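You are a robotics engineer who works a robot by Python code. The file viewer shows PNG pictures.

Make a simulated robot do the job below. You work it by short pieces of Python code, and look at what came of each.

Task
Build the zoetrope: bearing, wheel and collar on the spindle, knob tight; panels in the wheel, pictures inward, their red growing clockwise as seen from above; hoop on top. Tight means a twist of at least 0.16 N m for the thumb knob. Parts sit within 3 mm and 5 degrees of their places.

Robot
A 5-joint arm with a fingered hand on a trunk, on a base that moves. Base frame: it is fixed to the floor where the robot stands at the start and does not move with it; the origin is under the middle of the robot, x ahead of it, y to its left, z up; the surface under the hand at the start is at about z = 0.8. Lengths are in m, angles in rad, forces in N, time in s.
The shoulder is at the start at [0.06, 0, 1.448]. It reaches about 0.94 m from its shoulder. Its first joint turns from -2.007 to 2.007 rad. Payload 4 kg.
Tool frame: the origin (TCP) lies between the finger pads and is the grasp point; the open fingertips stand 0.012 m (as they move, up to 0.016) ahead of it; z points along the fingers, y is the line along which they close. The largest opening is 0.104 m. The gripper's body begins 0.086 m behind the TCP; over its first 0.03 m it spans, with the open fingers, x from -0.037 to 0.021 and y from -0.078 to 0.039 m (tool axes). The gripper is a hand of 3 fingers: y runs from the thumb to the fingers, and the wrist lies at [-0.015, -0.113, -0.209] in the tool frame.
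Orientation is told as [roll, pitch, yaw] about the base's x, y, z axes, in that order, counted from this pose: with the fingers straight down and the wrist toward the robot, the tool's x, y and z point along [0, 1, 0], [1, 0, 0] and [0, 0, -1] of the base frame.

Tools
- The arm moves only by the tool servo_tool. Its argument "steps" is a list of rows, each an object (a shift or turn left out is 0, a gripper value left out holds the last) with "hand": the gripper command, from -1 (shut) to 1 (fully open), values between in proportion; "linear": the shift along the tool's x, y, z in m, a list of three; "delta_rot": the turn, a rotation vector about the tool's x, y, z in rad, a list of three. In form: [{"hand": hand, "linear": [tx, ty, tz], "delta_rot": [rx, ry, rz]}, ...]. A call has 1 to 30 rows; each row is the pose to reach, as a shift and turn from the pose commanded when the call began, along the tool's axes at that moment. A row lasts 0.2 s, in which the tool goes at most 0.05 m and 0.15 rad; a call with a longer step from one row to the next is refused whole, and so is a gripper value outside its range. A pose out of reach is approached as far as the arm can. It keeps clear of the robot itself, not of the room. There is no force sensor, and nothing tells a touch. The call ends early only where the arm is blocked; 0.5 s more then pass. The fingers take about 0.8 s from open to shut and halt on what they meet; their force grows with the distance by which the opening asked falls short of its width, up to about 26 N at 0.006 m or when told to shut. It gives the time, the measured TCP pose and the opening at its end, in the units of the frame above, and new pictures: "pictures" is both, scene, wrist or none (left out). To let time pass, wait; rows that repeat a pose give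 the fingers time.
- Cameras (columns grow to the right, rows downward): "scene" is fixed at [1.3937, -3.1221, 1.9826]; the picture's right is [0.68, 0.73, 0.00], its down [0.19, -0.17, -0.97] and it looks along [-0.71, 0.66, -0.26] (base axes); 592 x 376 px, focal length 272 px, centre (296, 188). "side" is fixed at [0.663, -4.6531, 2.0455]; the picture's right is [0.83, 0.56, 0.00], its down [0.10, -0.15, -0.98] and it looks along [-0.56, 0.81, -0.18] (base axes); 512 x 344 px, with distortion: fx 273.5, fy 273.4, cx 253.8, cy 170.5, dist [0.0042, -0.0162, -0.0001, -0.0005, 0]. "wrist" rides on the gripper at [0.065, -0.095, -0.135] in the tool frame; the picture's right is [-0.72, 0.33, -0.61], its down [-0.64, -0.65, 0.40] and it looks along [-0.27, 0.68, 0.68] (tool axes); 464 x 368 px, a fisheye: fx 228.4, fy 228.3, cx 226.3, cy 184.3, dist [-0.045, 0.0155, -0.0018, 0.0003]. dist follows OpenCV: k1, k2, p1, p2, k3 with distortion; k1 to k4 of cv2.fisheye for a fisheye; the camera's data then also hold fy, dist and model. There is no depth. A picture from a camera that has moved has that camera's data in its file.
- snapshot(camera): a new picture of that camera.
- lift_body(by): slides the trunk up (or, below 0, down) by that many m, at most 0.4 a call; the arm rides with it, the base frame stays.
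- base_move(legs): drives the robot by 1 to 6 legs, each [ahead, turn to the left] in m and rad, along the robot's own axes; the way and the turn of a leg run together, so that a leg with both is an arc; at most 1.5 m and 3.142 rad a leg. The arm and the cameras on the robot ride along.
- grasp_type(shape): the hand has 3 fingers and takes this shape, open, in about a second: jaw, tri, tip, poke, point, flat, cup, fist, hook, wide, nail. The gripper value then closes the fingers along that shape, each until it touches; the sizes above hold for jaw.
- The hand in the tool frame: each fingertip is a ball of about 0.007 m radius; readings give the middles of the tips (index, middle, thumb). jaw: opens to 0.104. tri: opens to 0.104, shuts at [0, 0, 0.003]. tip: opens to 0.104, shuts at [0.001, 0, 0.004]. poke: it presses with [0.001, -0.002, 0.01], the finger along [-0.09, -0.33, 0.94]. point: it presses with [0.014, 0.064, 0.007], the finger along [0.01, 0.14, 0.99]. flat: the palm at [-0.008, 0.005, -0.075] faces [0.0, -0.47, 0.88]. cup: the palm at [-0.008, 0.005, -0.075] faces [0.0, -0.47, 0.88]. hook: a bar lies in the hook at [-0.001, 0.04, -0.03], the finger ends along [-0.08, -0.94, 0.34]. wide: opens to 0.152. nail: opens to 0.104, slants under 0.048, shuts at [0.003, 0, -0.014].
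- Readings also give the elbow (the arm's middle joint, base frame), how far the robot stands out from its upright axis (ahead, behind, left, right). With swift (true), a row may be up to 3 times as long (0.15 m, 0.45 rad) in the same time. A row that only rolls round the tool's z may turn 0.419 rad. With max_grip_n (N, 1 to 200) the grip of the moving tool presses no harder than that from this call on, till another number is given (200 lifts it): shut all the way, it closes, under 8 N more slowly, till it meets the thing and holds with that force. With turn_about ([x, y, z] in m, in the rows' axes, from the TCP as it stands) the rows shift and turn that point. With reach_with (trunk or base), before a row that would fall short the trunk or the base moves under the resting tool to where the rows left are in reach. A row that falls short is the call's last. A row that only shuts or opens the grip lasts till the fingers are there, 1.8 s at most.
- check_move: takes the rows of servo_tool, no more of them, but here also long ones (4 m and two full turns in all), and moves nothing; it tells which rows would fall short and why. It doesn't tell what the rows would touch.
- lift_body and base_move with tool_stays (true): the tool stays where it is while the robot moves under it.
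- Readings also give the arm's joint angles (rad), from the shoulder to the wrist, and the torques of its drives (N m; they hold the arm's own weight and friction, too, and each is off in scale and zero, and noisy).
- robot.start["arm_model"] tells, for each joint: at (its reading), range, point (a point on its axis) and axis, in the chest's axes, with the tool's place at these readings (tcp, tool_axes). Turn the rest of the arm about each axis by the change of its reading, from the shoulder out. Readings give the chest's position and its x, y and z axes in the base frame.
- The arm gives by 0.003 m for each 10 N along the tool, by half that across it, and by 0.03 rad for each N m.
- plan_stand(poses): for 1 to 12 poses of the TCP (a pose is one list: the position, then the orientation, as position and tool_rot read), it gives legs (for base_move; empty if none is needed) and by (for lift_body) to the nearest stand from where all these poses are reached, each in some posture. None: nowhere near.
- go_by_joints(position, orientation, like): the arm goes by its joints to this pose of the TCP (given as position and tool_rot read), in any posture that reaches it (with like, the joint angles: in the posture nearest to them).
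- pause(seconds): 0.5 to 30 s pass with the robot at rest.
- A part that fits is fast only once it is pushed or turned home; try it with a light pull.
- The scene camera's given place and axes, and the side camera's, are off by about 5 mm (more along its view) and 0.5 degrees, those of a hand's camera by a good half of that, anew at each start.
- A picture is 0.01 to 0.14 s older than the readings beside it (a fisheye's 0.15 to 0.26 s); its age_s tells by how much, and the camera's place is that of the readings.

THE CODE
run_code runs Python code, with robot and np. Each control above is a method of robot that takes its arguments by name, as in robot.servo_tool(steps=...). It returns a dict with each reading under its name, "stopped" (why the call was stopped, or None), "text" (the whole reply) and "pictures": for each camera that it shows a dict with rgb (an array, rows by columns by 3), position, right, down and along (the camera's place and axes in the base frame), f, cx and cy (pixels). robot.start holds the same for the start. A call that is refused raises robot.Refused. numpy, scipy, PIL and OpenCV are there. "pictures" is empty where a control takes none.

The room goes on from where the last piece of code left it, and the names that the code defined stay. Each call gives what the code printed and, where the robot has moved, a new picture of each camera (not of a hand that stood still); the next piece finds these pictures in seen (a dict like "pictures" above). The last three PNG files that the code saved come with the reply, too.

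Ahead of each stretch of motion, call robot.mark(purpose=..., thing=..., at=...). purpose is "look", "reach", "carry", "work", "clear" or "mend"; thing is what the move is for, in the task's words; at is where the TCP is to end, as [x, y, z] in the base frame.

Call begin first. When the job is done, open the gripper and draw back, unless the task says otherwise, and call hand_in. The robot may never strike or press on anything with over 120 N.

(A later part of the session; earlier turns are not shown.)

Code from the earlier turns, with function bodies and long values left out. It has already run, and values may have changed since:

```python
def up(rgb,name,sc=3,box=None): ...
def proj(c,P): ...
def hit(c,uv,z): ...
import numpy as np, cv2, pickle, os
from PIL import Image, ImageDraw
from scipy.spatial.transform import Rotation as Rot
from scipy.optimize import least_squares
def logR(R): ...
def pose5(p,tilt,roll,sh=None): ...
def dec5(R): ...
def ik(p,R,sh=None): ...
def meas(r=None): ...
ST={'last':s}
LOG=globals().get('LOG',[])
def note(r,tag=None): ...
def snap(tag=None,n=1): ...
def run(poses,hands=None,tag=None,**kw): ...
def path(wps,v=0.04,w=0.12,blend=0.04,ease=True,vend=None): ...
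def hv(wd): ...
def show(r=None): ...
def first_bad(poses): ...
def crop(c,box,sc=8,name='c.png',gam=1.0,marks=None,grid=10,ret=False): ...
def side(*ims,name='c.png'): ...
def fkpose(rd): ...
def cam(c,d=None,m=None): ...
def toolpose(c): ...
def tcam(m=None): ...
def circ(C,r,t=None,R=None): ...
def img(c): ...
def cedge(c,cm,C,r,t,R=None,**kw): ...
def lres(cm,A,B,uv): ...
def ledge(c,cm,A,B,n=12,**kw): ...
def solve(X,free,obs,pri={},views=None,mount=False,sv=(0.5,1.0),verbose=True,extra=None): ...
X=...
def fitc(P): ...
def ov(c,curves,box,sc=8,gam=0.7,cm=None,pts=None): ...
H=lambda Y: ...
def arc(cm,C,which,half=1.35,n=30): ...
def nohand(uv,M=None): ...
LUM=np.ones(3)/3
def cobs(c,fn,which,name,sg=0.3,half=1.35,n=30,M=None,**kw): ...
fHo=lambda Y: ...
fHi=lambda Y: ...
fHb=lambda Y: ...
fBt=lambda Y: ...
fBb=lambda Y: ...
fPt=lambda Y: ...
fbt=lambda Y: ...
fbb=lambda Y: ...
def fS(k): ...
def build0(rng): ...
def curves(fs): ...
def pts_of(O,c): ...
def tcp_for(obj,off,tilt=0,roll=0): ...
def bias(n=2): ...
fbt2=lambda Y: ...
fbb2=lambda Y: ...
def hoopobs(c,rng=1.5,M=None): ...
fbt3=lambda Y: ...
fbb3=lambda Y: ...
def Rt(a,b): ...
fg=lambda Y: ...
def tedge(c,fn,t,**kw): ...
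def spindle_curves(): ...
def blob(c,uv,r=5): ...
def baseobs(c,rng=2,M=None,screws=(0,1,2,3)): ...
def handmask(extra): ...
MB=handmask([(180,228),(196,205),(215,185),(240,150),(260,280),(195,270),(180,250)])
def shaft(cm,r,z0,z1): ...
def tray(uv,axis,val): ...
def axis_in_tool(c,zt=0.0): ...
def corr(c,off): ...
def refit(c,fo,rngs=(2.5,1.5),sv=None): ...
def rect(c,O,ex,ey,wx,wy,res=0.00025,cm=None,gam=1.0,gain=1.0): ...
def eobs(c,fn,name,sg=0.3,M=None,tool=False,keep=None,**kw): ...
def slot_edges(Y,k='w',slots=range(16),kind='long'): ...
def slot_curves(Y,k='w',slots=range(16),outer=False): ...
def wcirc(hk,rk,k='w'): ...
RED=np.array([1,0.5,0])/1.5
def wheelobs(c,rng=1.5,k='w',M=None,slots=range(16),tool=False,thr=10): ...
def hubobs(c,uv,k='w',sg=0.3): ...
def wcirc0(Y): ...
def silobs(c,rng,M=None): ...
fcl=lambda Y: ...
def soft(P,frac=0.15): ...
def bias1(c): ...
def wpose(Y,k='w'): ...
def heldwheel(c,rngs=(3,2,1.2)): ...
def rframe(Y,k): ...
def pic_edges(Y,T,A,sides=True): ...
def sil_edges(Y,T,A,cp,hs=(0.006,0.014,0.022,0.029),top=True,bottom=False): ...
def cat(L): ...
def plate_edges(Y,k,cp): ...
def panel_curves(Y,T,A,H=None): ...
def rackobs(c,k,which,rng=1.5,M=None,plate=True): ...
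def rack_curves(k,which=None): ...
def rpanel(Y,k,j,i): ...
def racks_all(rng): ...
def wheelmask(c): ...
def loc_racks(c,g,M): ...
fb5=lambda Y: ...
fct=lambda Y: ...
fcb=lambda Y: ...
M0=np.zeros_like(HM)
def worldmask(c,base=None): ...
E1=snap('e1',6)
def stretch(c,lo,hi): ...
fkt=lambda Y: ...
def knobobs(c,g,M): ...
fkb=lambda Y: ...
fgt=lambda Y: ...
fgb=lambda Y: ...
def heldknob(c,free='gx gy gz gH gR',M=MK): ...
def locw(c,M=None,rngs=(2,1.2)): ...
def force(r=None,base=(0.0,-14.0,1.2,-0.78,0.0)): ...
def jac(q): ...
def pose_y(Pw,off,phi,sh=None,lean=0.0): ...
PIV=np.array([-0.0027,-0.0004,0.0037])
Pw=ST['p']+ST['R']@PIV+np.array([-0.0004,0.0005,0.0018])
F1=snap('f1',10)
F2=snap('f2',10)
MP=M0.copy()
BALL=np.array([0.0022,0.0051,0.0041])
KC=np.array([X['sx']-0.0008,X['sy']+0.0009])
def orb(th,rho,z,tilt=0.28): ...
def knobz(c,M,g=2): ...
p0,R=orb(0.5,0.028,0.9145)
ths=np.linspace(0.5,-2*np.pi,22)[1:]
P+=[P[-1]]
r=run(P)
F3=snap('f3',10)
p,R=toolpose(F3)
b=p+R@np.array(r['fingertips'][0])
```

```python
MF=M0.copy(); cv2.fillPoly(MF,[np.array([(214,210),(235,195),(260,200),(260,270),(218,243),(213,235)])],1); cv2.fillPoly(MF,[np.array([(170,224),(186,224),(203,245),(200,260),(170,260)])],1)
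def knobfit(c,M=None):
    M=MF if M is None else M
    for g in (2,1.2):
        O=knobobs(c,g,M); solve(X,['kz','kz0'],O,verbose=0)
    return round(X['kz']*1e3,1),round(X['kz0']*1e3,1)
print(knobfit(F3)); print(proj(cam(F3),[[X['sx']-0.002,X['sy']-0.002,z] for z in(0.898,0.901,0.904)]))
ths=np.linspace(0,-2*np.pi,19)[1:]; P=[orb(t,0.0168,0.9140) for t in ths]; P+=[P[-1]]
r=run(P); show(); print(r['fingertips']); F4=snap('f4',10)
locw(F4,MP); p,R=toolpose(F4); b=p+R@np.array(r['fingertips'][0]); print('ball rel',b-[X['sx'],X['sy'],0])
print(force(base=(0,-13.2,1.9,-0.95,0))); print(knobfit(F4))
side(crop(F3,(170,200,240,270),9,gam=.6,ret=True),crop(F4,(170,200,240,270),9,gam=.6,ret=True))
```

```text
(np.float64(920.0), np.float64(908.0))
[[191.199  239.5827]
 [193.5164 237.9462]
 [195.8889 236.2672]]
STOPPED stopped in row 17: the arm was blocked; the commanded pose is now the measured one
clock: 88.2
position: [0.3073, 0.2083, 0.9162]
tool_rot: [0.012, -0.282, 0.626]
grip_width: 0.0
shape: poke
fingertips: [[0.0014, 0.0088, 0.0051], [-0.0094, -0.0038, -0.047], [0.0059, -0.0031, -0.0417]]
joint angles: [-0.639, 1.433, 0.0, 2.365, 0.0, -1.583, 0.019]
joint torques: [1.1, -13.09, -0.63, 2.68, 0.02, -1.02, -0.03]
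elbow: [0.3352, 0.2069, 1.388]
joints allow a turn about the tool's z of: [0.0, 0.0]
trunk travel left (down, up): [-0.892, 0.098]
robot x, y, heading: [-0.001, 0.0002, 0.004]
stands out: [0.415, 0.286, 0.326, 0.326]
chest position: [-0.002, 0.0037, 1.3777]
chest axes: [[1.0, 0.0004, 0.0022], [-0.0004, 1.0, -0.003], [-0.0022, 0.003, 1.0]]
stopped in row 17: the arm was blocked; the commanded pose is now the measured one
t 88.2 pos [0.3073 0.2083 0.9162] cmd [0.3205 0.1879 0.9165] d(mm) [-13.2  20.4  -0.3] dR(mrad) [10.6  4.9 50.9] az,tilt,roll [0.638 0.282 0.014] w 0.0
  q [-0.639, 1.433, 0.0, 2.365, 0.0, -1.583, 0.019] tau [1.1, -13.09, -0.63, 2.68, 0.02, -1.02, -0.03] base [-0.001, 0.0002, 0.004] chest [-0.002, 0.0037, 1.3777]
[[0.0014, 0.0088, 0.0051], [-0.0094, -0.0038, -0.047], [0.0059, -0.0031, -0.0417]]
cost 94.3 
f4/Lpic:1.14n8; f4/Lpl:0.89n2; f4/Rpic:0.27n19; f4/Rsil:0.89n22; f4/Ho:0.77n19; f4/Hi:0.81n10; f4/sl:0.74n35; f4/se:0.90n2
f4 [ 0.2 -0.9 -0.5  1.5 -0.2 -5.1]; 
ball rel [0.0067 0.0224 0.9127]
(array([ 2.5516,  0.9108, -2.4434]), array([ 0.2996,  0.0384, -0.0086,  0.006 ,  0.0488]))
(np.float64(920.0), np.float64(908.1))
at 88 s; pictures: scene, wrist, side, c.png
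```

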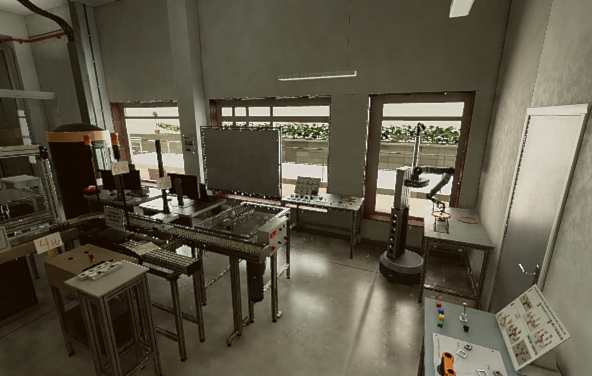

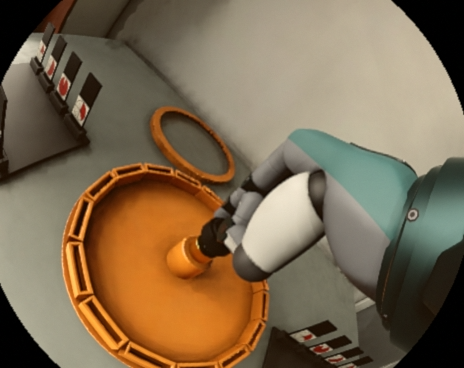

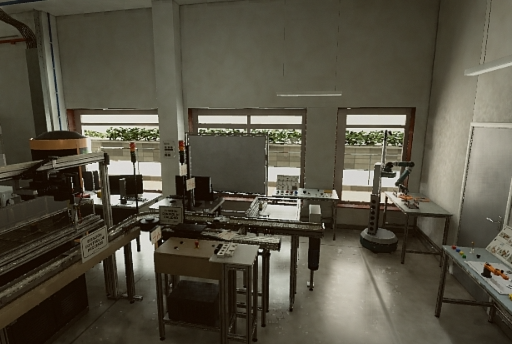

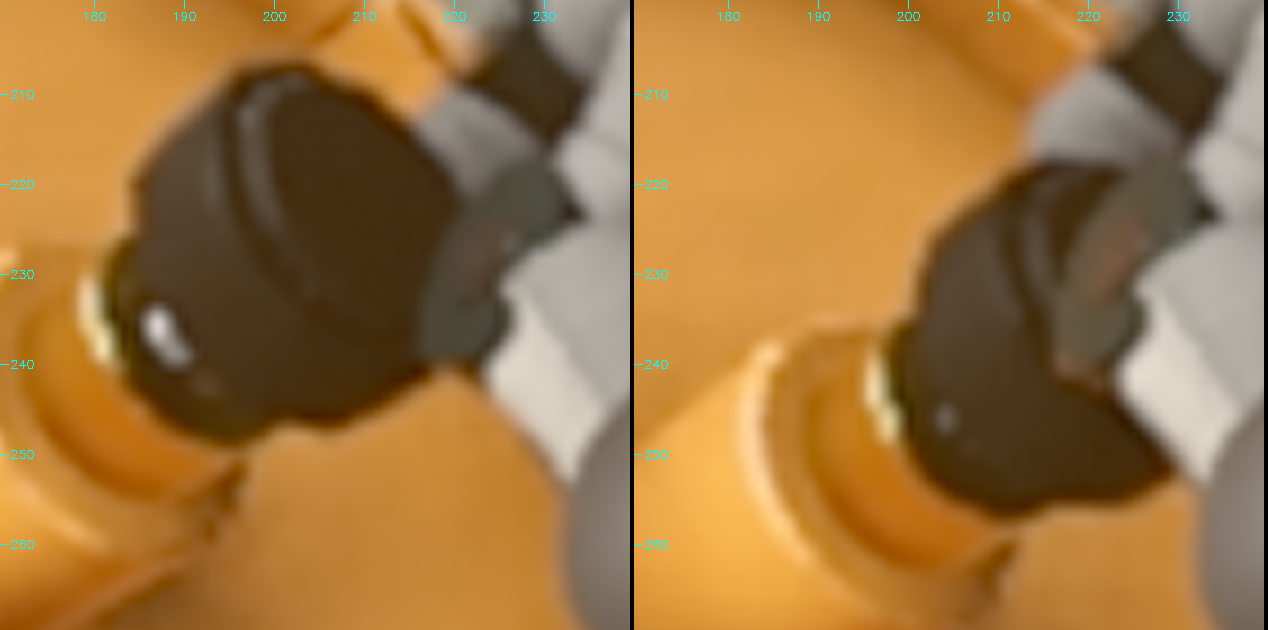

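```python
def resync(r=None):
    r=r or ST['last']; p,R=meas(r); pf,Rf=fkpose(r); ST['p']=(p+pf+[0.0007,0.0003,0])/2; ST['R']=Rot.from_matrix([R,Rf]).mean().as_matrix()
resync(); print(ST['p'],dec5(ST['R']))
P=[orb(1.25,0.026,0.9145),orb(0.9,0.029,0.9145),orb(0.4,0.029,0.9145),orb(0.03,0.028,0.9145),orb(0.0,0.028,0.9145),orb(0.0,0.028,0.9145)]
r=run(P); show(); print(r['fingertips']); F5=snap('f5',12)
locw(F5,MP,rngs=(3,2,1.2)); print(bias1(F5))
MF2=M0.copy(); cv2.fillPoly(MF2,[np.array([(214,210),(235,195),(260,200),(260,270),(218,243),(213,235)])],1); cv2.fillPoly(MF2,[np.array([(160,224),(177,222),(195,245),(195,260),(160,260)])],1)
print(knobfit(F5,MF2))
side(ov(F5,curves([fkt,fkb])+[circ((X['sx'],X['sy'],z),0.0107) for z in(0.886,0.898)],(160,195,230,270),9,gam=.6),crop(F5,(160,195,230,270),9,gam=.6,ret=True))
```

```text
[0.3079 0.2077 0.9153] (np.float64(0.6373027345744738), np.float64(0.2815134141278359), np.float64(0.014488232076494977))
t 89.6 pos [0.3326 0.1856 0.9176] cmd [0.3315 0.1881 0.917 ] d(mm) [ 1.1 -2.5  0.6] dR(mrad) [2.  5.9 1.1] az,tilt,roll [0.552 0.276 0.006] w 0.0
  q [-0.546, 1.408, 0.0, 2.363, 0.0, -1.552, 0.003] tau [0.42, -14.0, -0.56, 2.22, 0.08, -0.9, 0.0] base [-0.0014, 0.0002, 0.008] chest [-0.0011, 0.0001, 1.381]
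[[0.0011, 0.0007, 0.0025], [-0.0094, -0.0038, -0.047], [0.0059, -0.0031, -0.0417]]
cost 17.5 
f5/Lpic:0.19n16; f5/Lsil:0.17n26; f5/Rpic:0.15n24; f5/Rsil:0.18n44; f5/Rpl:0.13n4; f5/Ho:0.13n30; f5/Hi:0.10n30; f5/sl:0.34n95; f5/se:0.50n23
f5 [-1.3 -0.1 -0.4 -0.8  0.9  0.6]; 
[ 0.     -0.003   0.0004]
(np.float64(919.2), np.float64(907.5))
at 90 s; pictures: scene, wrist, side, c.png
```

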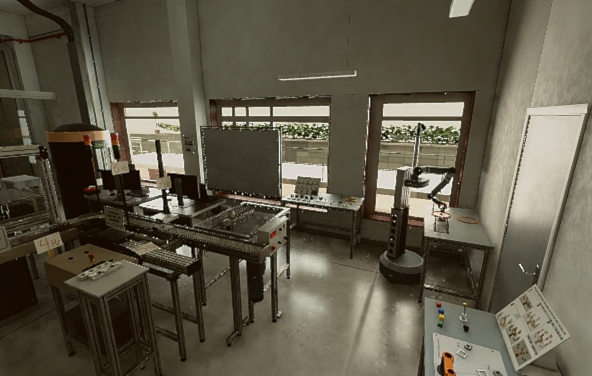

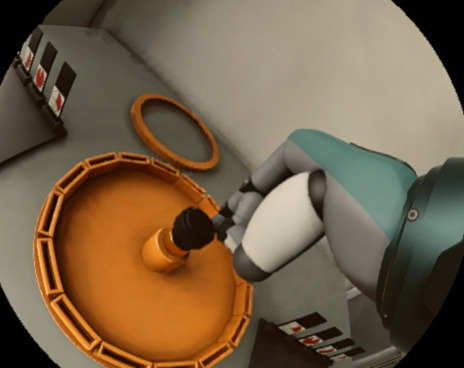

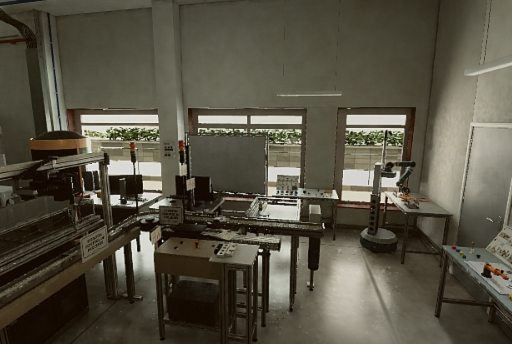

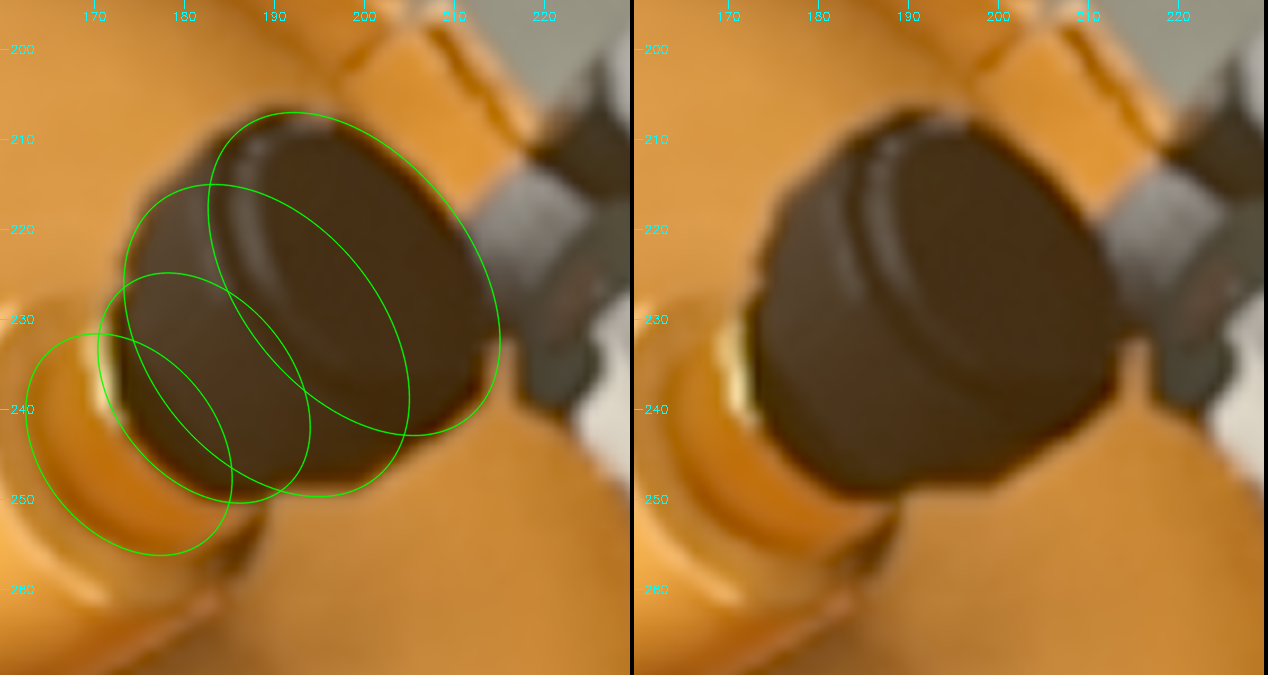

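```python
resync()
az=0.55; e_l=np.array([-np.sin(az),np.cos(az),0]); e_r=np.array([np.cos(az),np.sin(az),0]); K0=np.array([X['sx'],X['sy'],0])
pl=K0-e_l*0.055+e_r*0.012+[0,0,0.882]
P=soft(path([(pl+[0,0,0.028]+e_l*0.005,0.36,0),(pl,0.52,0)],v=0.025,blend=0.015)); print(ik(*P[-1]),first_bad(P))
if first_bad(P)[0] is None:
    robot.mark(purpose='look',thing='thumb knob',at=[float(v) for v in pl])
    r=run(P); show(); print(r['fingertips']); F6=snap('f6',16)
    locw(F6,MP,rngs=(3,2,1.2)); uv=proj(cam(F6),K0+[0,0,0.903]); box=(uv[0]-36,uv[1]-36,uv[0]+36,uv[1]+36)
    side(ov(F6,curves([fkt,fkb])+[circ((X['sx'],X['sy'],z),0.0107) for z in(0.886,0.898)],box,9,gam=.6),crop(F6,box,9,gam=.55,ret=True))
```

```text
[ 0.4369  1.7102  2.1593 -1.8937] (None, None)
t 91.1 pos [0.3463 0.1531 0.88  ] cmd [0.3473 0.1516 0.882 ] d(mm) [-1.   1.5 -2. ] dR(mrad) [-2.8 -0.2  0.6] az,tilt,roll [ 0.436  0.519 -0.003] w 0.0
  q [-0.436, 1.712, 0.0, 2.159, 0.0, -1.897, 0.0] tau [-0.47, -12.4, -0.7, 2.83, 0.04, -1.02, 0.07] base [-0.0013, 0.0002, 0.008] chest [-0.001, -0.0001, 1.381]
[[0.0011, 0.0007, 0.0025], [-0.0094, -0.0038, -0.047], [0.0059, -0.0031, -0.0417]]
cost 30.4 
f6/Lpic:0.44n6; f6/Lsil:0.39n6; f6/Rpic:0.14n24; f6/Rsil:0.19n44; f6/Rpl:0.35n5; f6/Ho:0.28n26; f6/Hi:0.08n5; f6/sl:0.57n82; f6/se:0.58n18
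f6 [ 1.  -0.7  0.3 -0.9  1.4 -0.1];
at 91 s; pictures: scene, wrist, side, c.png
```

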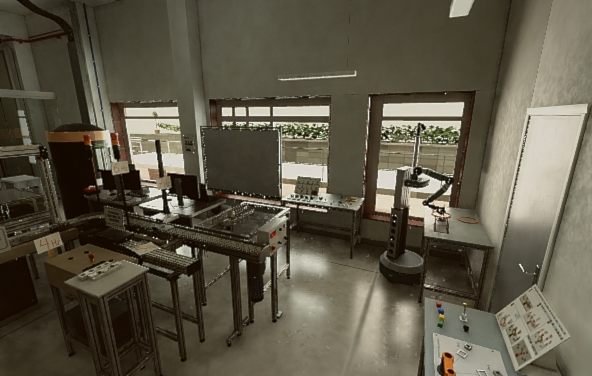

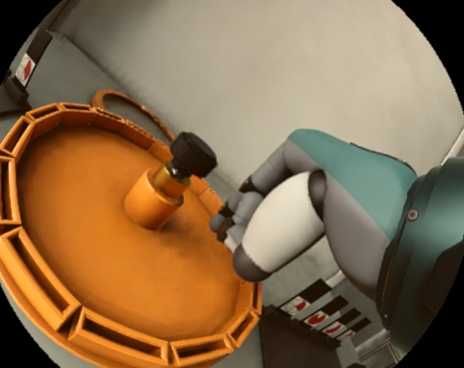

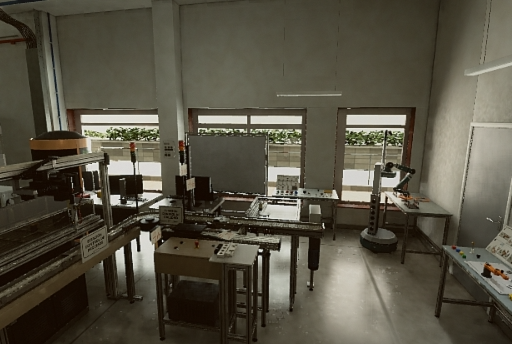

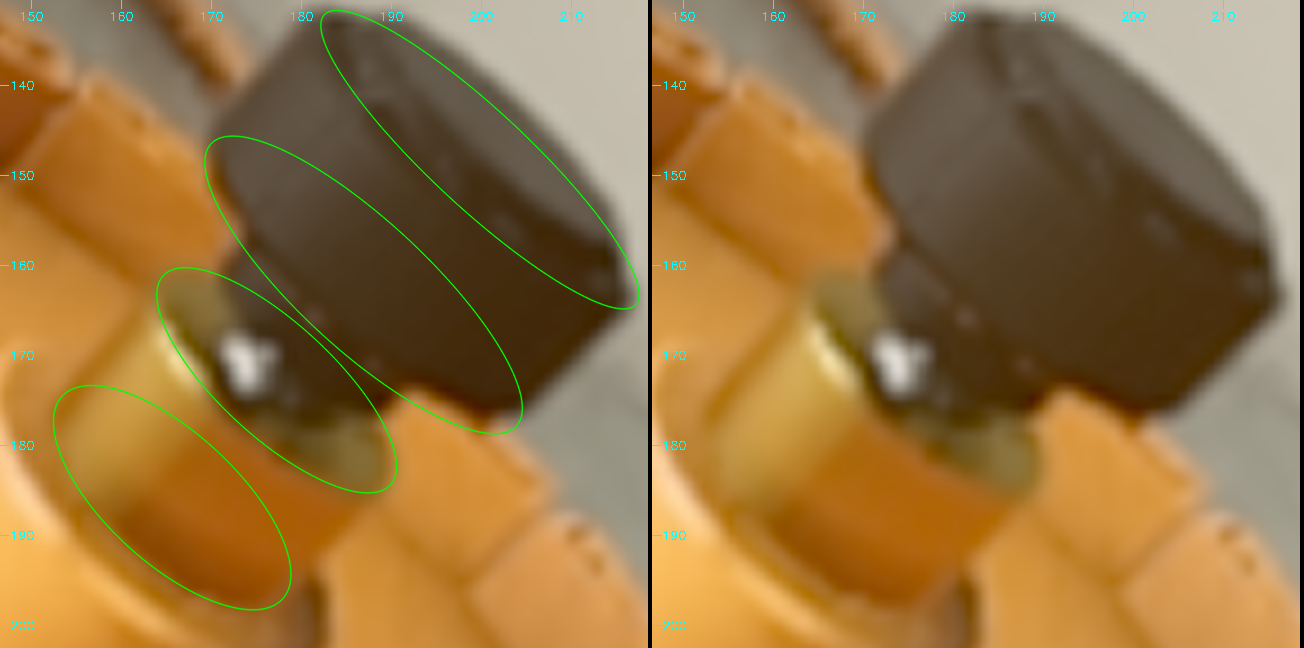

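```python
cm=cam(F6)
def onaxis(cm,uv,r,sgn):
    C=np.array([X['sx'],X['sy'],0]); d=C-cm['position']; d[2]=0; d/=np.linalg.norm(d); n=np.array([-d[1],d[0],0])
    f=lambda x:proj(cm,C+n*sgn*x[0]+[0,0,x[1]])-uv
    return least_squares(f,[r,0.9]).x*1e3
print('boss corners',onaxis(cm,(171.3,161),0.008,1),onaxis(cm,(188.3,176.3),0.008,-1))
print('collar corners',onaxis(cm,(164.5,161.5),0.01,1),onaxis(cm,(189.5,184),0.01,-1))
print('head corners',onaxis(cm,(170,145.5),0.014,1),onaxis(cm,(204,177),0.014,-1),onaxis(cm,(182,131.5),0.014,1),onaxis(cm,(217,164),0.014,-1))
import matplotlib; matplotlib.use('Agg'); import matplotlib.pyplot as plt
fig,axs=plt.subplots(4,1,figsize=(12,9))
def radial(c,C,which,M,half=1.55):
    cm=cam(c); uv=nohand(cedge(c,cm,np.array(C),0.0142,arc(cm,C,which,half,70),wts=LUM,sign=1,rng=2.0,thr=8),M)
    q=hit(cm,uv,C[2])-C; return np.degrees(np.arctan2(q[:,1],q[:,0]))%360,np.hypot(q[:,0],q[:,1])*1e3
for ax,(c,xy,zt_,zb,M) in zip(axs,[(E1,(0.5275,-0.2528),0.8185,0.807,M0),(F2,(X['sx'],X['sy']),0.92,0.908,M0),(F3,(X['sx'],X['sy']),0.92,0.908,MF),(F5,(X['sx'],X['sy']),0.9192,0.9075,MF2)]):
    for w,z in(('far',zt_),('near',zb)): ax.plot(*radial(c,np.array([*xy,z]),w,M),'.')
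    ax.set_title(c['tag']); ax.set_xlim(0,360); ax.set_ylim(12,16)
plt.tight_layout(); plt.savefig('p.png',dpi=80); plt.close()
g=img(F6).mean(2); crop(stretch(F6,5,70),(160,148,200,188),18)
```

```text
boss corners [  7.6225 900.7781] [  6.5681 900.9505]
collar corners [ 10.6491 897.4807] [ 10.4005 897.7115]
head corners [ 14.5519 907.5213] [ 13.8666 907.4935] [ 14.6808 918.9429] [ 13.9729 918.9909]
Traceback (most recent call last):
  File "code66", line 10, in <module>
    import matplotlib; matplotlib.use('Agg'); import matplotlib.pyplot as plt
    ^^^^^^^^^^^^^^^^^
ModuleNotFoundError: No module named 'matplotlib'
at 91 s; pictures: none, as the robot has not moved
```

```python
def radial(c,C,which,M,half=1.55):
    cm=cam(c); uv=nohand(cedge(c,cm,np.array(C),0.0142,arc(cm,C,which,half,70),wts=LUM,sign=1,rng=2.0,thr=8),M)
    q=hit(cm,uv,C[2])-C; return np.degrees(np.arctan2(q[:,1],q[:,0]))%360,np.hypot(q[:,0],q[:,1])*1e3
def plotrad(L,name='p.png'):
    im=np.full((170*len(L),1100,3),255,np.uint8)
    for k,(c,xy,zt_,zb,M) in enumerate(L):
        for a in range(0,361,30): cv2.line(im,(10+a*3,170*k+10),(10+a*3,170*k+160),(220,220,220))
        cv2.putText(im,c['tag'],(15,170*k+22),0,.5,(0,0,0))
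        for w,z,col in(('far',zt_,(255,0,0)),('near',zb,(0,0,255))):
            for a,r_ in zip(*radial(c,np.array([*xy,z]),w,M)): cv2.circle(im,(int(10+a*3),int(170*k+85-np.clip(r_-14.2,-1.9,1.9)*40)),2,col,-1)
    Image.fromarray(im).save(name)
sxy=(X['sx'],X['sy'])
plotrad([(E1,(0.5275,-0.2528),0.8185,0.807,M0),(F2,sxy,0.92,0.908,M0),(F3,sxy,0.92,0.908,MF),(F5,sxy,0.9192,0.9075,MF2)])
crop(stretch(F6,5,70),(160,128,222,188),12)
```

```text
at 91 s; pictures: p.png, c.png
```

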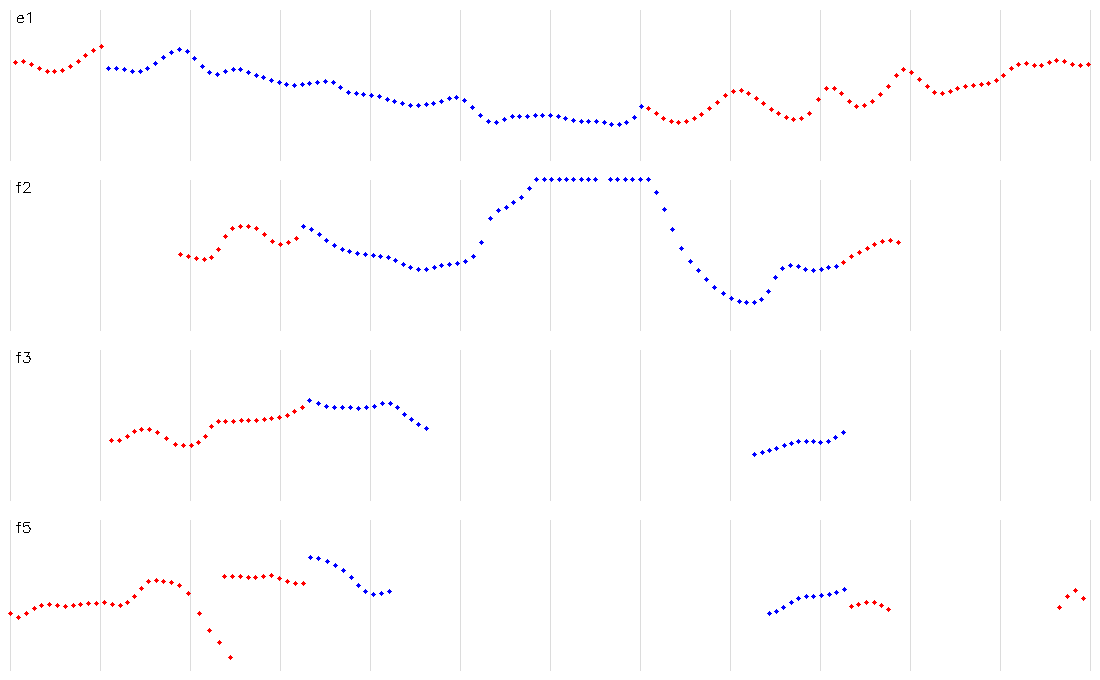

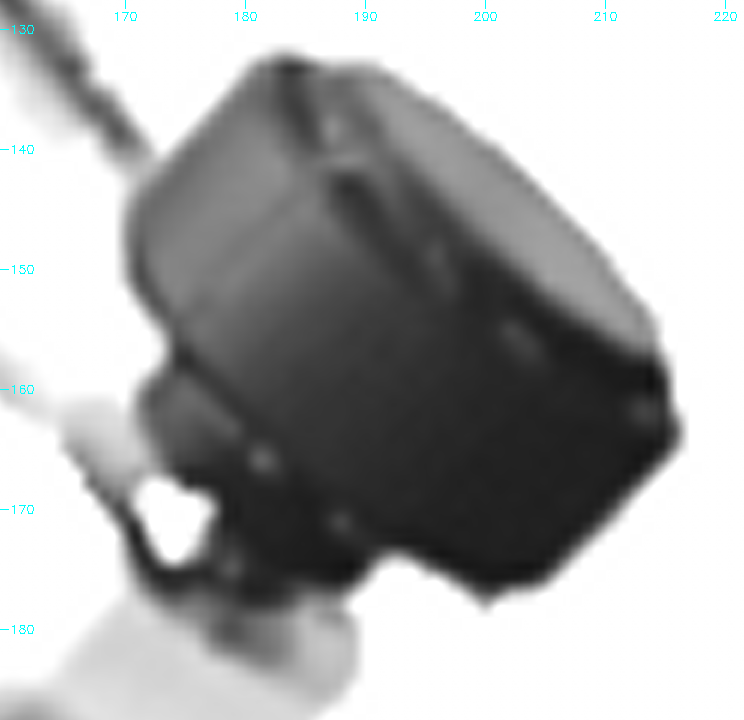

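```python
robot.mark(purpose='reach',thing='thumb knob',at=[0.307,0.195,0.918])
P=path([(ST['p']+[0,0,0.05],0.25,0),(K0+[0.003,-0.005,0.958],0.05,-0.1)],v=0.035,blend=0.025); print(first_bad(P)); r=run(P); show()
r=note(robot.grasp_type(shape='jaw')); show(); print(r['fingertips'])
BIAS=np.array([0.0003,-0.0005,0]); PIV=np.array([-0.0025,-0.0006,0.0036]); KZ=0.9133
p,R,yaw=pose_y(K0+[0,0,KZ]-BIAS,PIV,-0.42); _,t_,ro=dec5(R)
P=soft(path([(p+[0,0,0.028],t_,ro*.9),(p,t_,ro)],v=0.03,blend=0.012)); print(len(P),first_bad(P))
hs=list(np.linspace(0.6,hv(0.042),4))+[hv(0.042)]*(len(P)-4)
r=run(P,hs); show(); print(r['fingertips']); G1=snap('g1',8)
locw(G1,MB,rngs=(3,2,1.2)); p,R=toolpose(G1); print('pivot - knob',(p+R@PIV-K0-[0,0,KZ])*1e3,bias1(G1))
X.update(kz=0.919,kz0=0.9075)
side(ov(G1,curves([fkt,fkb]),(185,190,260,265),8,gam=.6),crop(G1,(185,190,260,265),8,gam=.6,ret=True))
```

```text
(None, None)
t 93.2 pos [0.3116 0.1893 0.9563] cmd [0.3114 0.1872 0.958 ] d(mm) [ 0.2  2.1 -1.7] dR(mrad) [ 5.3 -1.6 -0.3] az,tilt,roll [ 0.605  0.054 -0.095] w 0.0
  q [-0.6, 1.126, 0.0, 2.501, 0.0, -1.182, -0.098] tau [-0.09, -12.75, -0.83, 1.21, 0.01, -0.88, -0.03] base [-0.0013, 0.0002, 0.008] chest [-0.001, -0.0001, 1.381]
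t 94.1 pos [0.3116 0.1892 0.9562] cmd [0.3114 0.1872 0.958 ] d(mm) [ 0.2  2.  -1.8] dR(mrad) [ 5.3 -1.6 -0.3] az,tilt,roll [ 0.605  0.054 -0.095] w 0.0975
  q [-0.6, 1.126, 0.0, 2.501, 0.0, -1.183, -0.096] tau [-0.15, -13.93, -0.87, 1.37, 0.01, -0.84, -0.04] base [-0.0013, 0.0002, 0.008] chest [-0.001, -0.0001, 1.381]
[[0.005, 0.0542, 0.0037], [-0.0114, 0.0562, 0.004], [0.001, -0.0567, 0.0037]]
8 (None, None)
t 96.2 pos [0.3044 0.1959 0.9153] cmd [0.3048 0.1946 0.9156] d(mm) [-0.4  1.3 -0.3] dR(mrad) [ 2.4 -2.   0.9] az,tilt,roll [ 0.7    0.111 -0.638] w 0.0414
  q [-0.696, 1.307, 0.0, 2.4, 0.0, -1.323, -0.637] tau [-0.41, -13.59, -0.72, 2.08, 0.04, -0.77, 0.08] base [-0.0013, 0.0002, 0.008] chest [-0.001, 0.0, 1.381]
[[0.0062, 0.0277, 0.0038], [-0.0112, 0.0278, 0.0039], [-0.0002, -0.0276, 0.0029]]
cost 22.2 
g1/Lpic:0.20n19; g1/Lsil:0.25n30; g1/Lpl:0.30n9; g1/Rpl:0.05n3; g1/Ho:0.18n9; g1/Hi:0.11n14; g1/sl:0.29n90; g1/se:0.58n23
g1 [ 0.7 -1.5  0.9 -0.6 -0.1 -0.1]; 
pivot - knob [0.8439 0.3345 0.6922] [ 0.0011 -0.0002  0.0007]
at 96 s; pictures: scene, wrist, side, c.png
```

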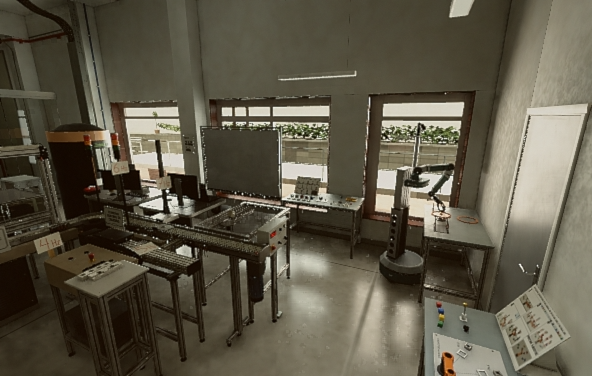

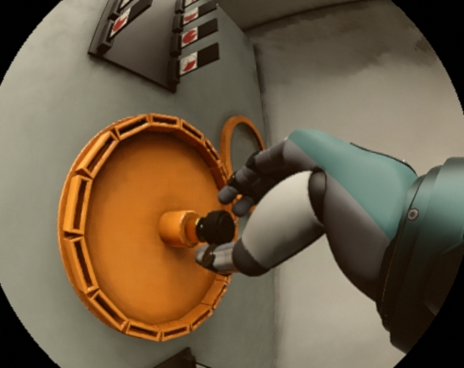

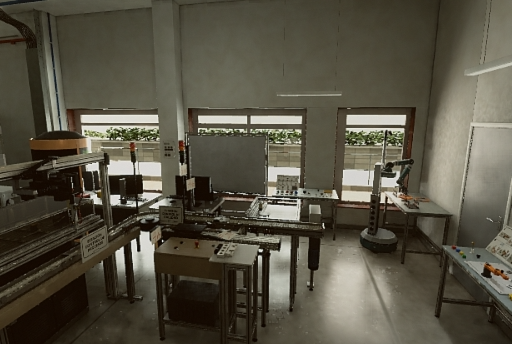

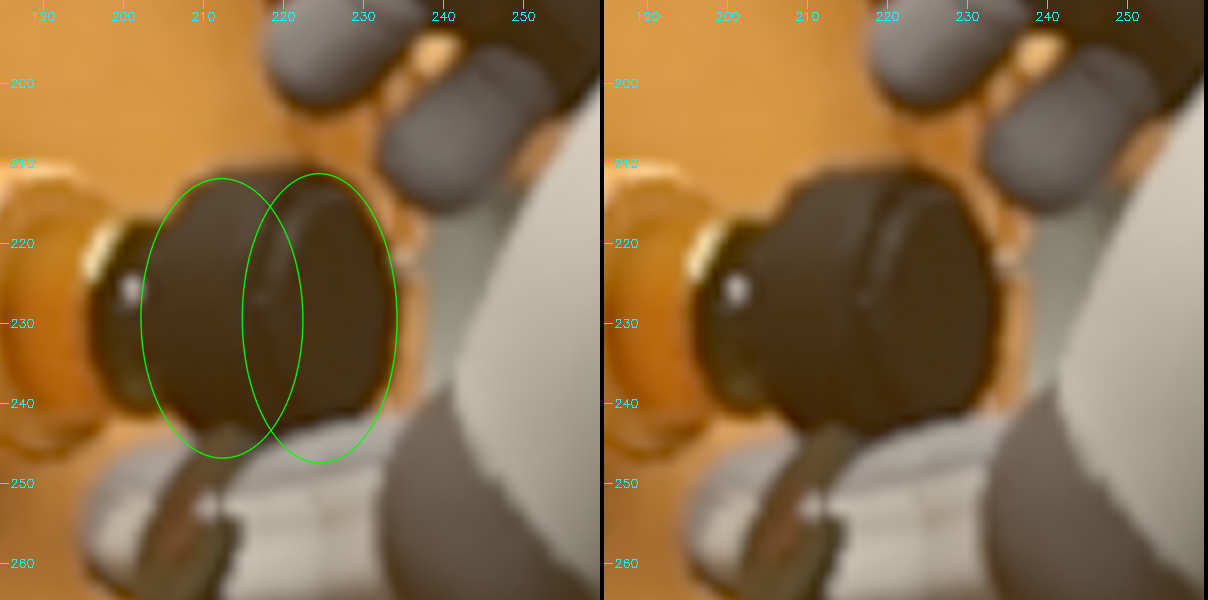

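```python
robot.mark(purpose='work',thing='thumb knob',at=[0.307,0.195,0.916])
BIAS=np.array([0.0007,-0.0004,0.0003])
def kp(phi,z=None): return pose_y(K0+[0,0,KZ if z is None else z]-BIAS,PIV,phi)[:2]
def brief(r): print('q7',r['joint angles'][6],'tau',np.array(r['joint torques'])[[0,1,3,5,6]],'w',r['grip_width'],np.round(np.array(r['fingertips'])*1e3,1).tolist(),np.round((np.array(r['position'])-ST['p'])*1e3,1))
r=run([kp(-0.42)]*2,[-1,-1],max_grip_n=10); brief(r); SK=[]
for seg in ([-0.39,-0.32,-0.25,-0.18,-0.14],[-0.10,-0.03,0.04,0.11,0.14],[0.18,0.25,0.32,0.39,0.42]):
    r=run([kp(a) for a in seg]); brief(r); SK.append(LOG[-1])
    if r['stopped']: break
G2=snap('g2',6); crop(G2,(185,190,260,265),8,gam=.6)
```

```text
q7 -0.635 tau [ -0.45 -14.01   0.56  -1.24   0.06] w 0.0235 [[5.9, 16.8, 3.8], [-11.0, 16.7, 3.6], [0.4, -21.0, 2.6]] [-0.5 -0.3 -0.1]
q7 -0.229 tau [ -0.19 -14.76   0.17  -1.4    0.1 ] w 0.0211 [[5.7, 15.9, 3.9], [-11.7, 17.2, 4.3], [-1.4, -21.1, 2.2]] [-0.4 -0.1 -1.3]
q7 0.229 tau [ -0.03 -14.32   0.51  -1.34   0.12] w 0.0219 [[5.7, 15.9, 3.9], [-11.7, 17.2, 4.3], [-0.4, -20.9, 3.0]] [-0.  -0.2 -2.6]
q7 0.637 tau [  0.21 -14.31   1.81  -1.05   0.05] w 0.0215 [[6.6, 16.5, 4.3], [-11.9, 16.9, 4.0], [0.7, -21.2, 2.7]] [-1.  -0.2 -1.9]
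at 102 s; pictures: scene, wrist, side, c.png
```

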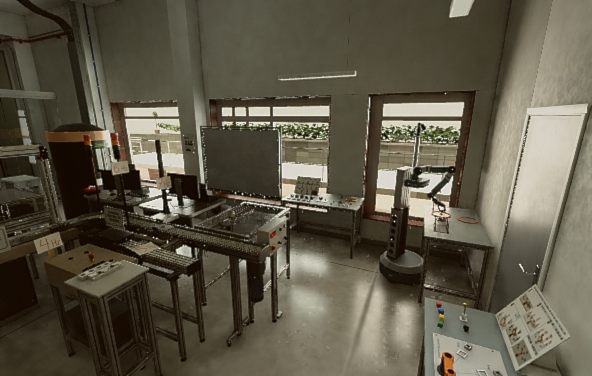

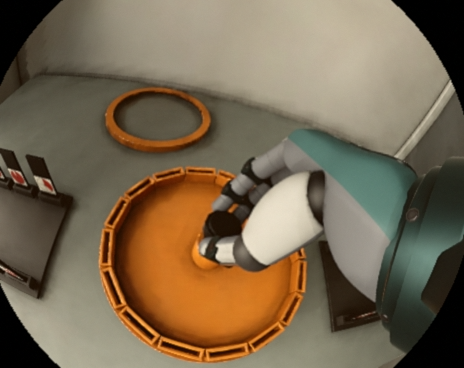

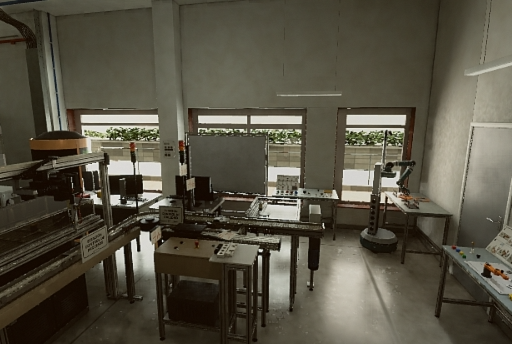

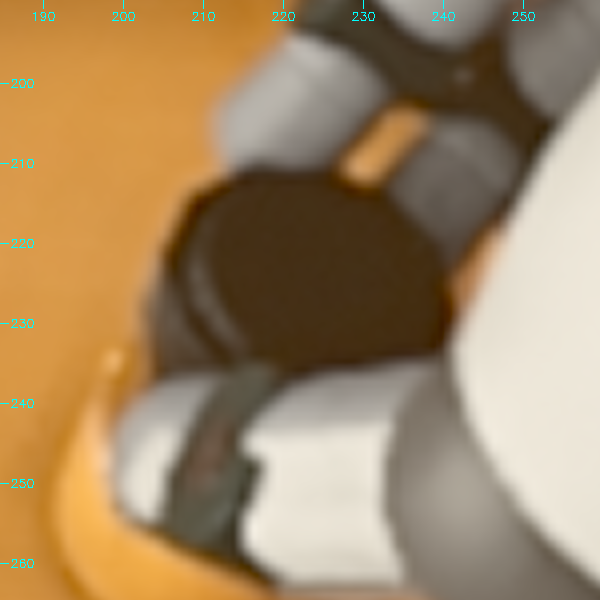

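```python
def back(phi0=0.42,phi1=-0.42,n=7):
    u=np.linspace(0,1,n+1)[1:]; ph=phi0+(phi1-phi0)*(0.55*(1-np.cos(np.pi*u))/2+0.45*u)
    P=[kp(phi0)]+[kp(a) for a in ph[:-1]]+[kp(phi1+0.015),kp(phi1)]
    return run(P,[hv(0.040)]*len(P))
def knobh(c):
    locw(c,MB,rngs=(2,1.2))
    Mk=M0.copy(); cv2.fillPoly(Mk,[np.array([(190,238),(250,234),(250,270),(190,270)])],1); cv2.fillPoly(Mk,[np.array([(224,190),(260,190),(260,222),(234,222)])],1)
    X.update(cx=X['sx'],cy=X['sy'],cz=0.8976,cR=0.0105)
    for g in (2,1.2):
        solve(X,['kz'],cobs(c,fkt,'far','kt',wts=LUM,sign=1,rng=g,M=Mk,half=1.0),verbose=0); solve(X,['cz'],cobs(c,fct,'near','ct',wts=RED,sign=1,rng=g,M=Mk,half=0.9),verbose=0)
    return np.round(np.array([X['kz'],X['cz'],X['kz']-X['cz']])*1e3,2)
import io,contextlib
def quiet(f,*a,**k):
    with contextlib.redirect_stdout(io.StringIO()): return f(*a,**k)
r=back(); brief(r); G3=snap('g3',8)
print(quiet(knobh,G1),quiet(knobh,G3))
side(crop(G1,(185,200,250,260),9,gam=.6,ret=True),crop(G3,(185,200,250,260),9,gam=.6,ret=True))
```

```text
Traceback (most recent call last):
  File "code70", line 16, in <module>
    r=back(); brief(r); G3=snap('g3',8)
  File "code70", line 5, in back
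    return run(P,[hv(0.040)]*len(P))
Refused: row 3 steps farther than a row can; nothing moved
at 102 s; pictures: scene, wrist, side
```

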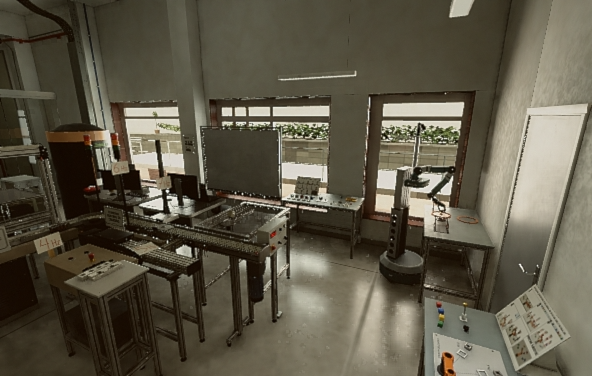

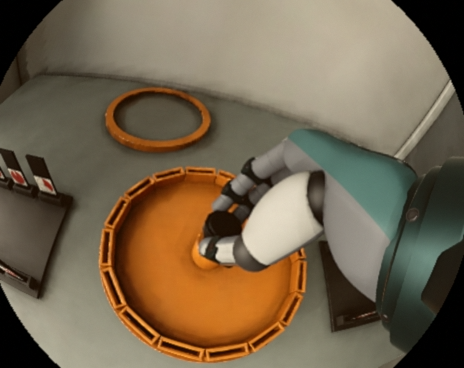

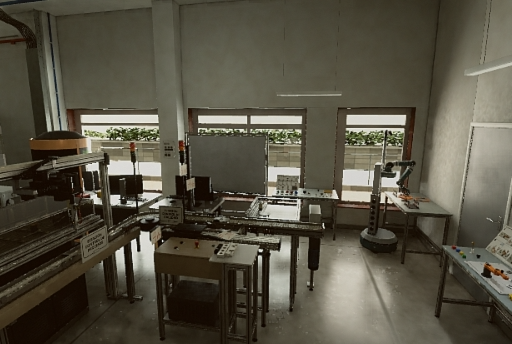

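```python
def sweep(a,b,w=0.14,glide=True):
    g=np.linspace(a,b,41); Rs=[kp(x)[1] for x in g]; S=np.r_[0,np.cumsum([np.linalg.norm(logR(Rs[i].T@Rs[i+1])) for i in range(40)])]
    L=S[-1]; n=int(np.ceil((L-1.15*w)/w)); st=np.r_[0.5*w,np.full(n,(L-1.15*w)/n),0.5*w,0.15*w]
    return [kp(x) for x in np.interp(np.cumsum(st),S,g)]
def back(a=0.42,b=-0.42):
    P=[kp(a)]+sweep(a,b); return run(P,[hv(0.040)]*len(P))
r=back(); brief(r); G3=snap('g3',8)
print(quiet(knobh,G1),quiet(knobh,G3))
side(crop(G1,(185,200,250,260),9,gam=.6,ret=True),crop(G3,(185,200,250,260),9,gam=.6,ret=True))
```

```text
q7 -0.637 tau [ -0.15 -14.17   1.49  -0.74   0.05] w 0.0385 [[7.0, 27.4, 4.4], [-11.5, 27.2, 4.0], [0.1, -28.2, 2.7]] [ 0.7  0.7 -1.6]
[919.45 898.06  21.39] [919.62 897.96  21.66]
at 105 s; pictures: scene, wrist, side, c.png
```

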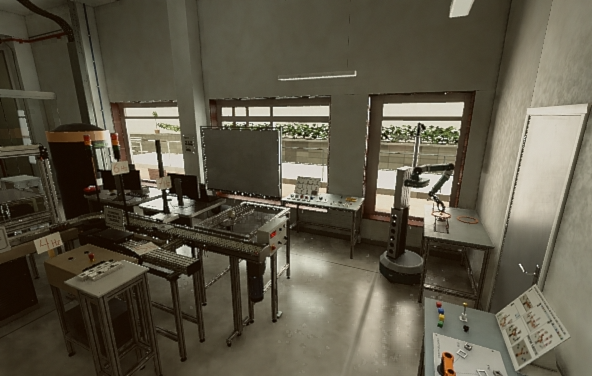

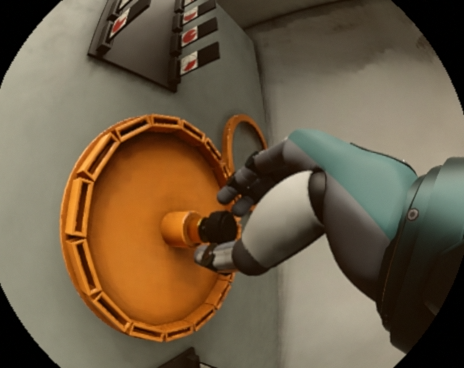

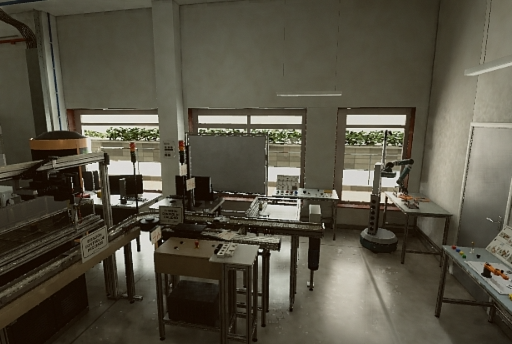

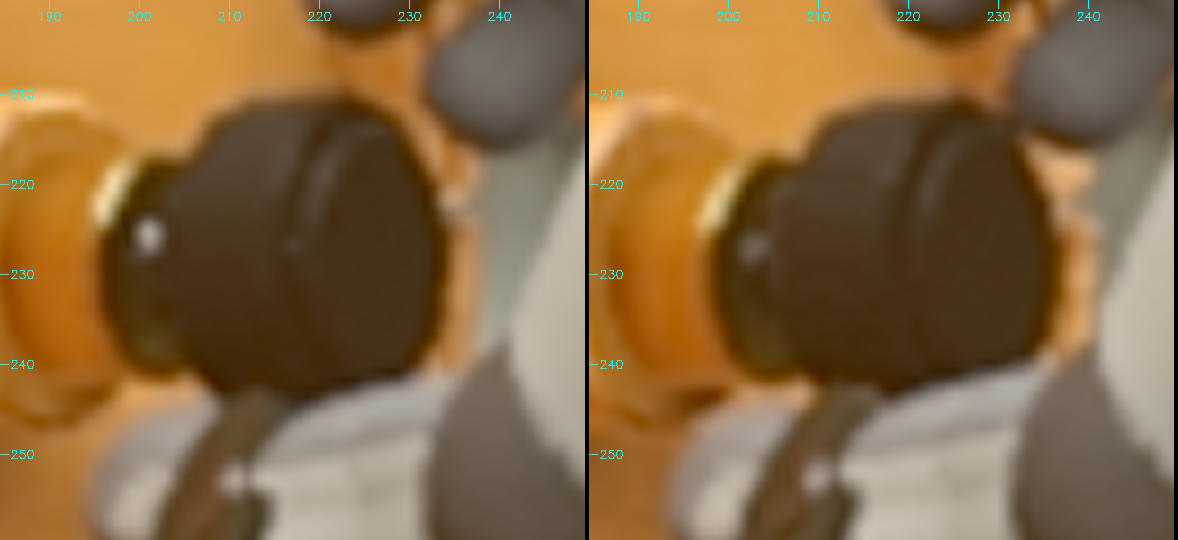

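```python
HT=[]
def stroke(a=-0.42,b=0.48,F=16,nxt=-0.48):
    run([kp(a)],[-1],max_grip_n=F); P=sweep(a,b,0.13); k=len(P)//2+1
    r=run(P[:k]); brief(r); SK.append(LOG[-1])
    if r['stopped']: return False
    r=run(P[k:-1]+[P[-1]]); brief(r); SK.append(LOG[-1])
    if r['stopped']: return False
    r=back(b,nxt); brief(r); c=snap('gs%d'%len(HT),8); h=quiet(knobh,c); HT.append((c,h)); print('height',h)
    return True
a=-0.42
for i in range(3):
    if not stroke(a): break
    a=-0.48
side(*[crop(c,(185,200,245,255),7,gam=.6,ret=True) for c,h in HT[-3:]])
```

```text
q7 0.197 tau [  0.63 -15.36   0.65  -1.61   0.11] w 0.0204 [[6.5, 14.5, 3.9], [-11.6, 16.8, 3.2], [-0.4, -20.2, 3.6]] [ 0.5 -0.7 -2. ]
q7 0.71 tau [  1.3  -13.88   2.62  -1.29   0.13] w 0.0207 [[6.5, 14.5, 3.9], [-11.6, 16.8, 3.2], [-0.1, -20.9, 3.8]] [-1.1 -0.1 -3. ]
q7 -0.714 tau [ -0.41 -13.04   1.92  -0.92   0.03] w 0.0404 [[6.1, 26.6, 3.2], [-10.9, 26.9, 4.4], [0.3, -28.1, 3.1]] [-0.3  0.4 -0.5]
height [920.48 899.28  21.2 ]
q7 0.091 tau [ -0.14 -15.33   0.27  -1.54   0.13] w 0.021 [[4.7, 16.4, 4.0], [-10.9, 16.5, 3.3], [-0.6, -20.8, 3.3]] [-0.7  0.9 -1.4]
q7 0.707 tau [  1.17 -14.01   1.37  -1.27   0.05] w 0.0198 [[7.7, 16.0, 4.1], [-11.2, 16.8, 3.4], [-1.1, -20.7, 3.2]] [-0.1  0.1 -1. ]
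q7 -0.71 tau [ -0.29 -13.12   1.55  -0.79  -0.01] w 0.0392 [[6.5, 27.2, 3.9], [-11.2, 27.3, 3.7], [-0.2, -27.9, 3.1]] [-0.4  0.6 -0.7]
height [919.3  898.09  21.21]
q7 0.091 tau [  0.53 -13.96   1.94  -0.78   0.05] w 0.0212 [[6.1, 15.2, 3.6], [-12.0, 16.3, 2.9], [0.1, -20.9, 3.0]] [ 0.7 -0.  -3.2]
q7 0.705 tau [  1.13 -13.3    3.27  -1.03   0.08] w 0.0218 [[6.3, 14.4, 4.1], [-11.1, 15.8, 3.0], [0.6, -21.1, 3.5]] [ 1.7  1.4 -2.2]
q7 -0.716 tau [ -0.18 -13.36   1.59  -0.85  -0.05] w 0.0409 [[6.5, 26.7, 4.0], [-11.5, 26.7, 3.0], [0.2, -28.6, 3.8]] [ 0.1 -0.  -1.9]
height [918.8  898.09  20.72]
at 131 s; pictures: scene, wrist, side, c.png
```

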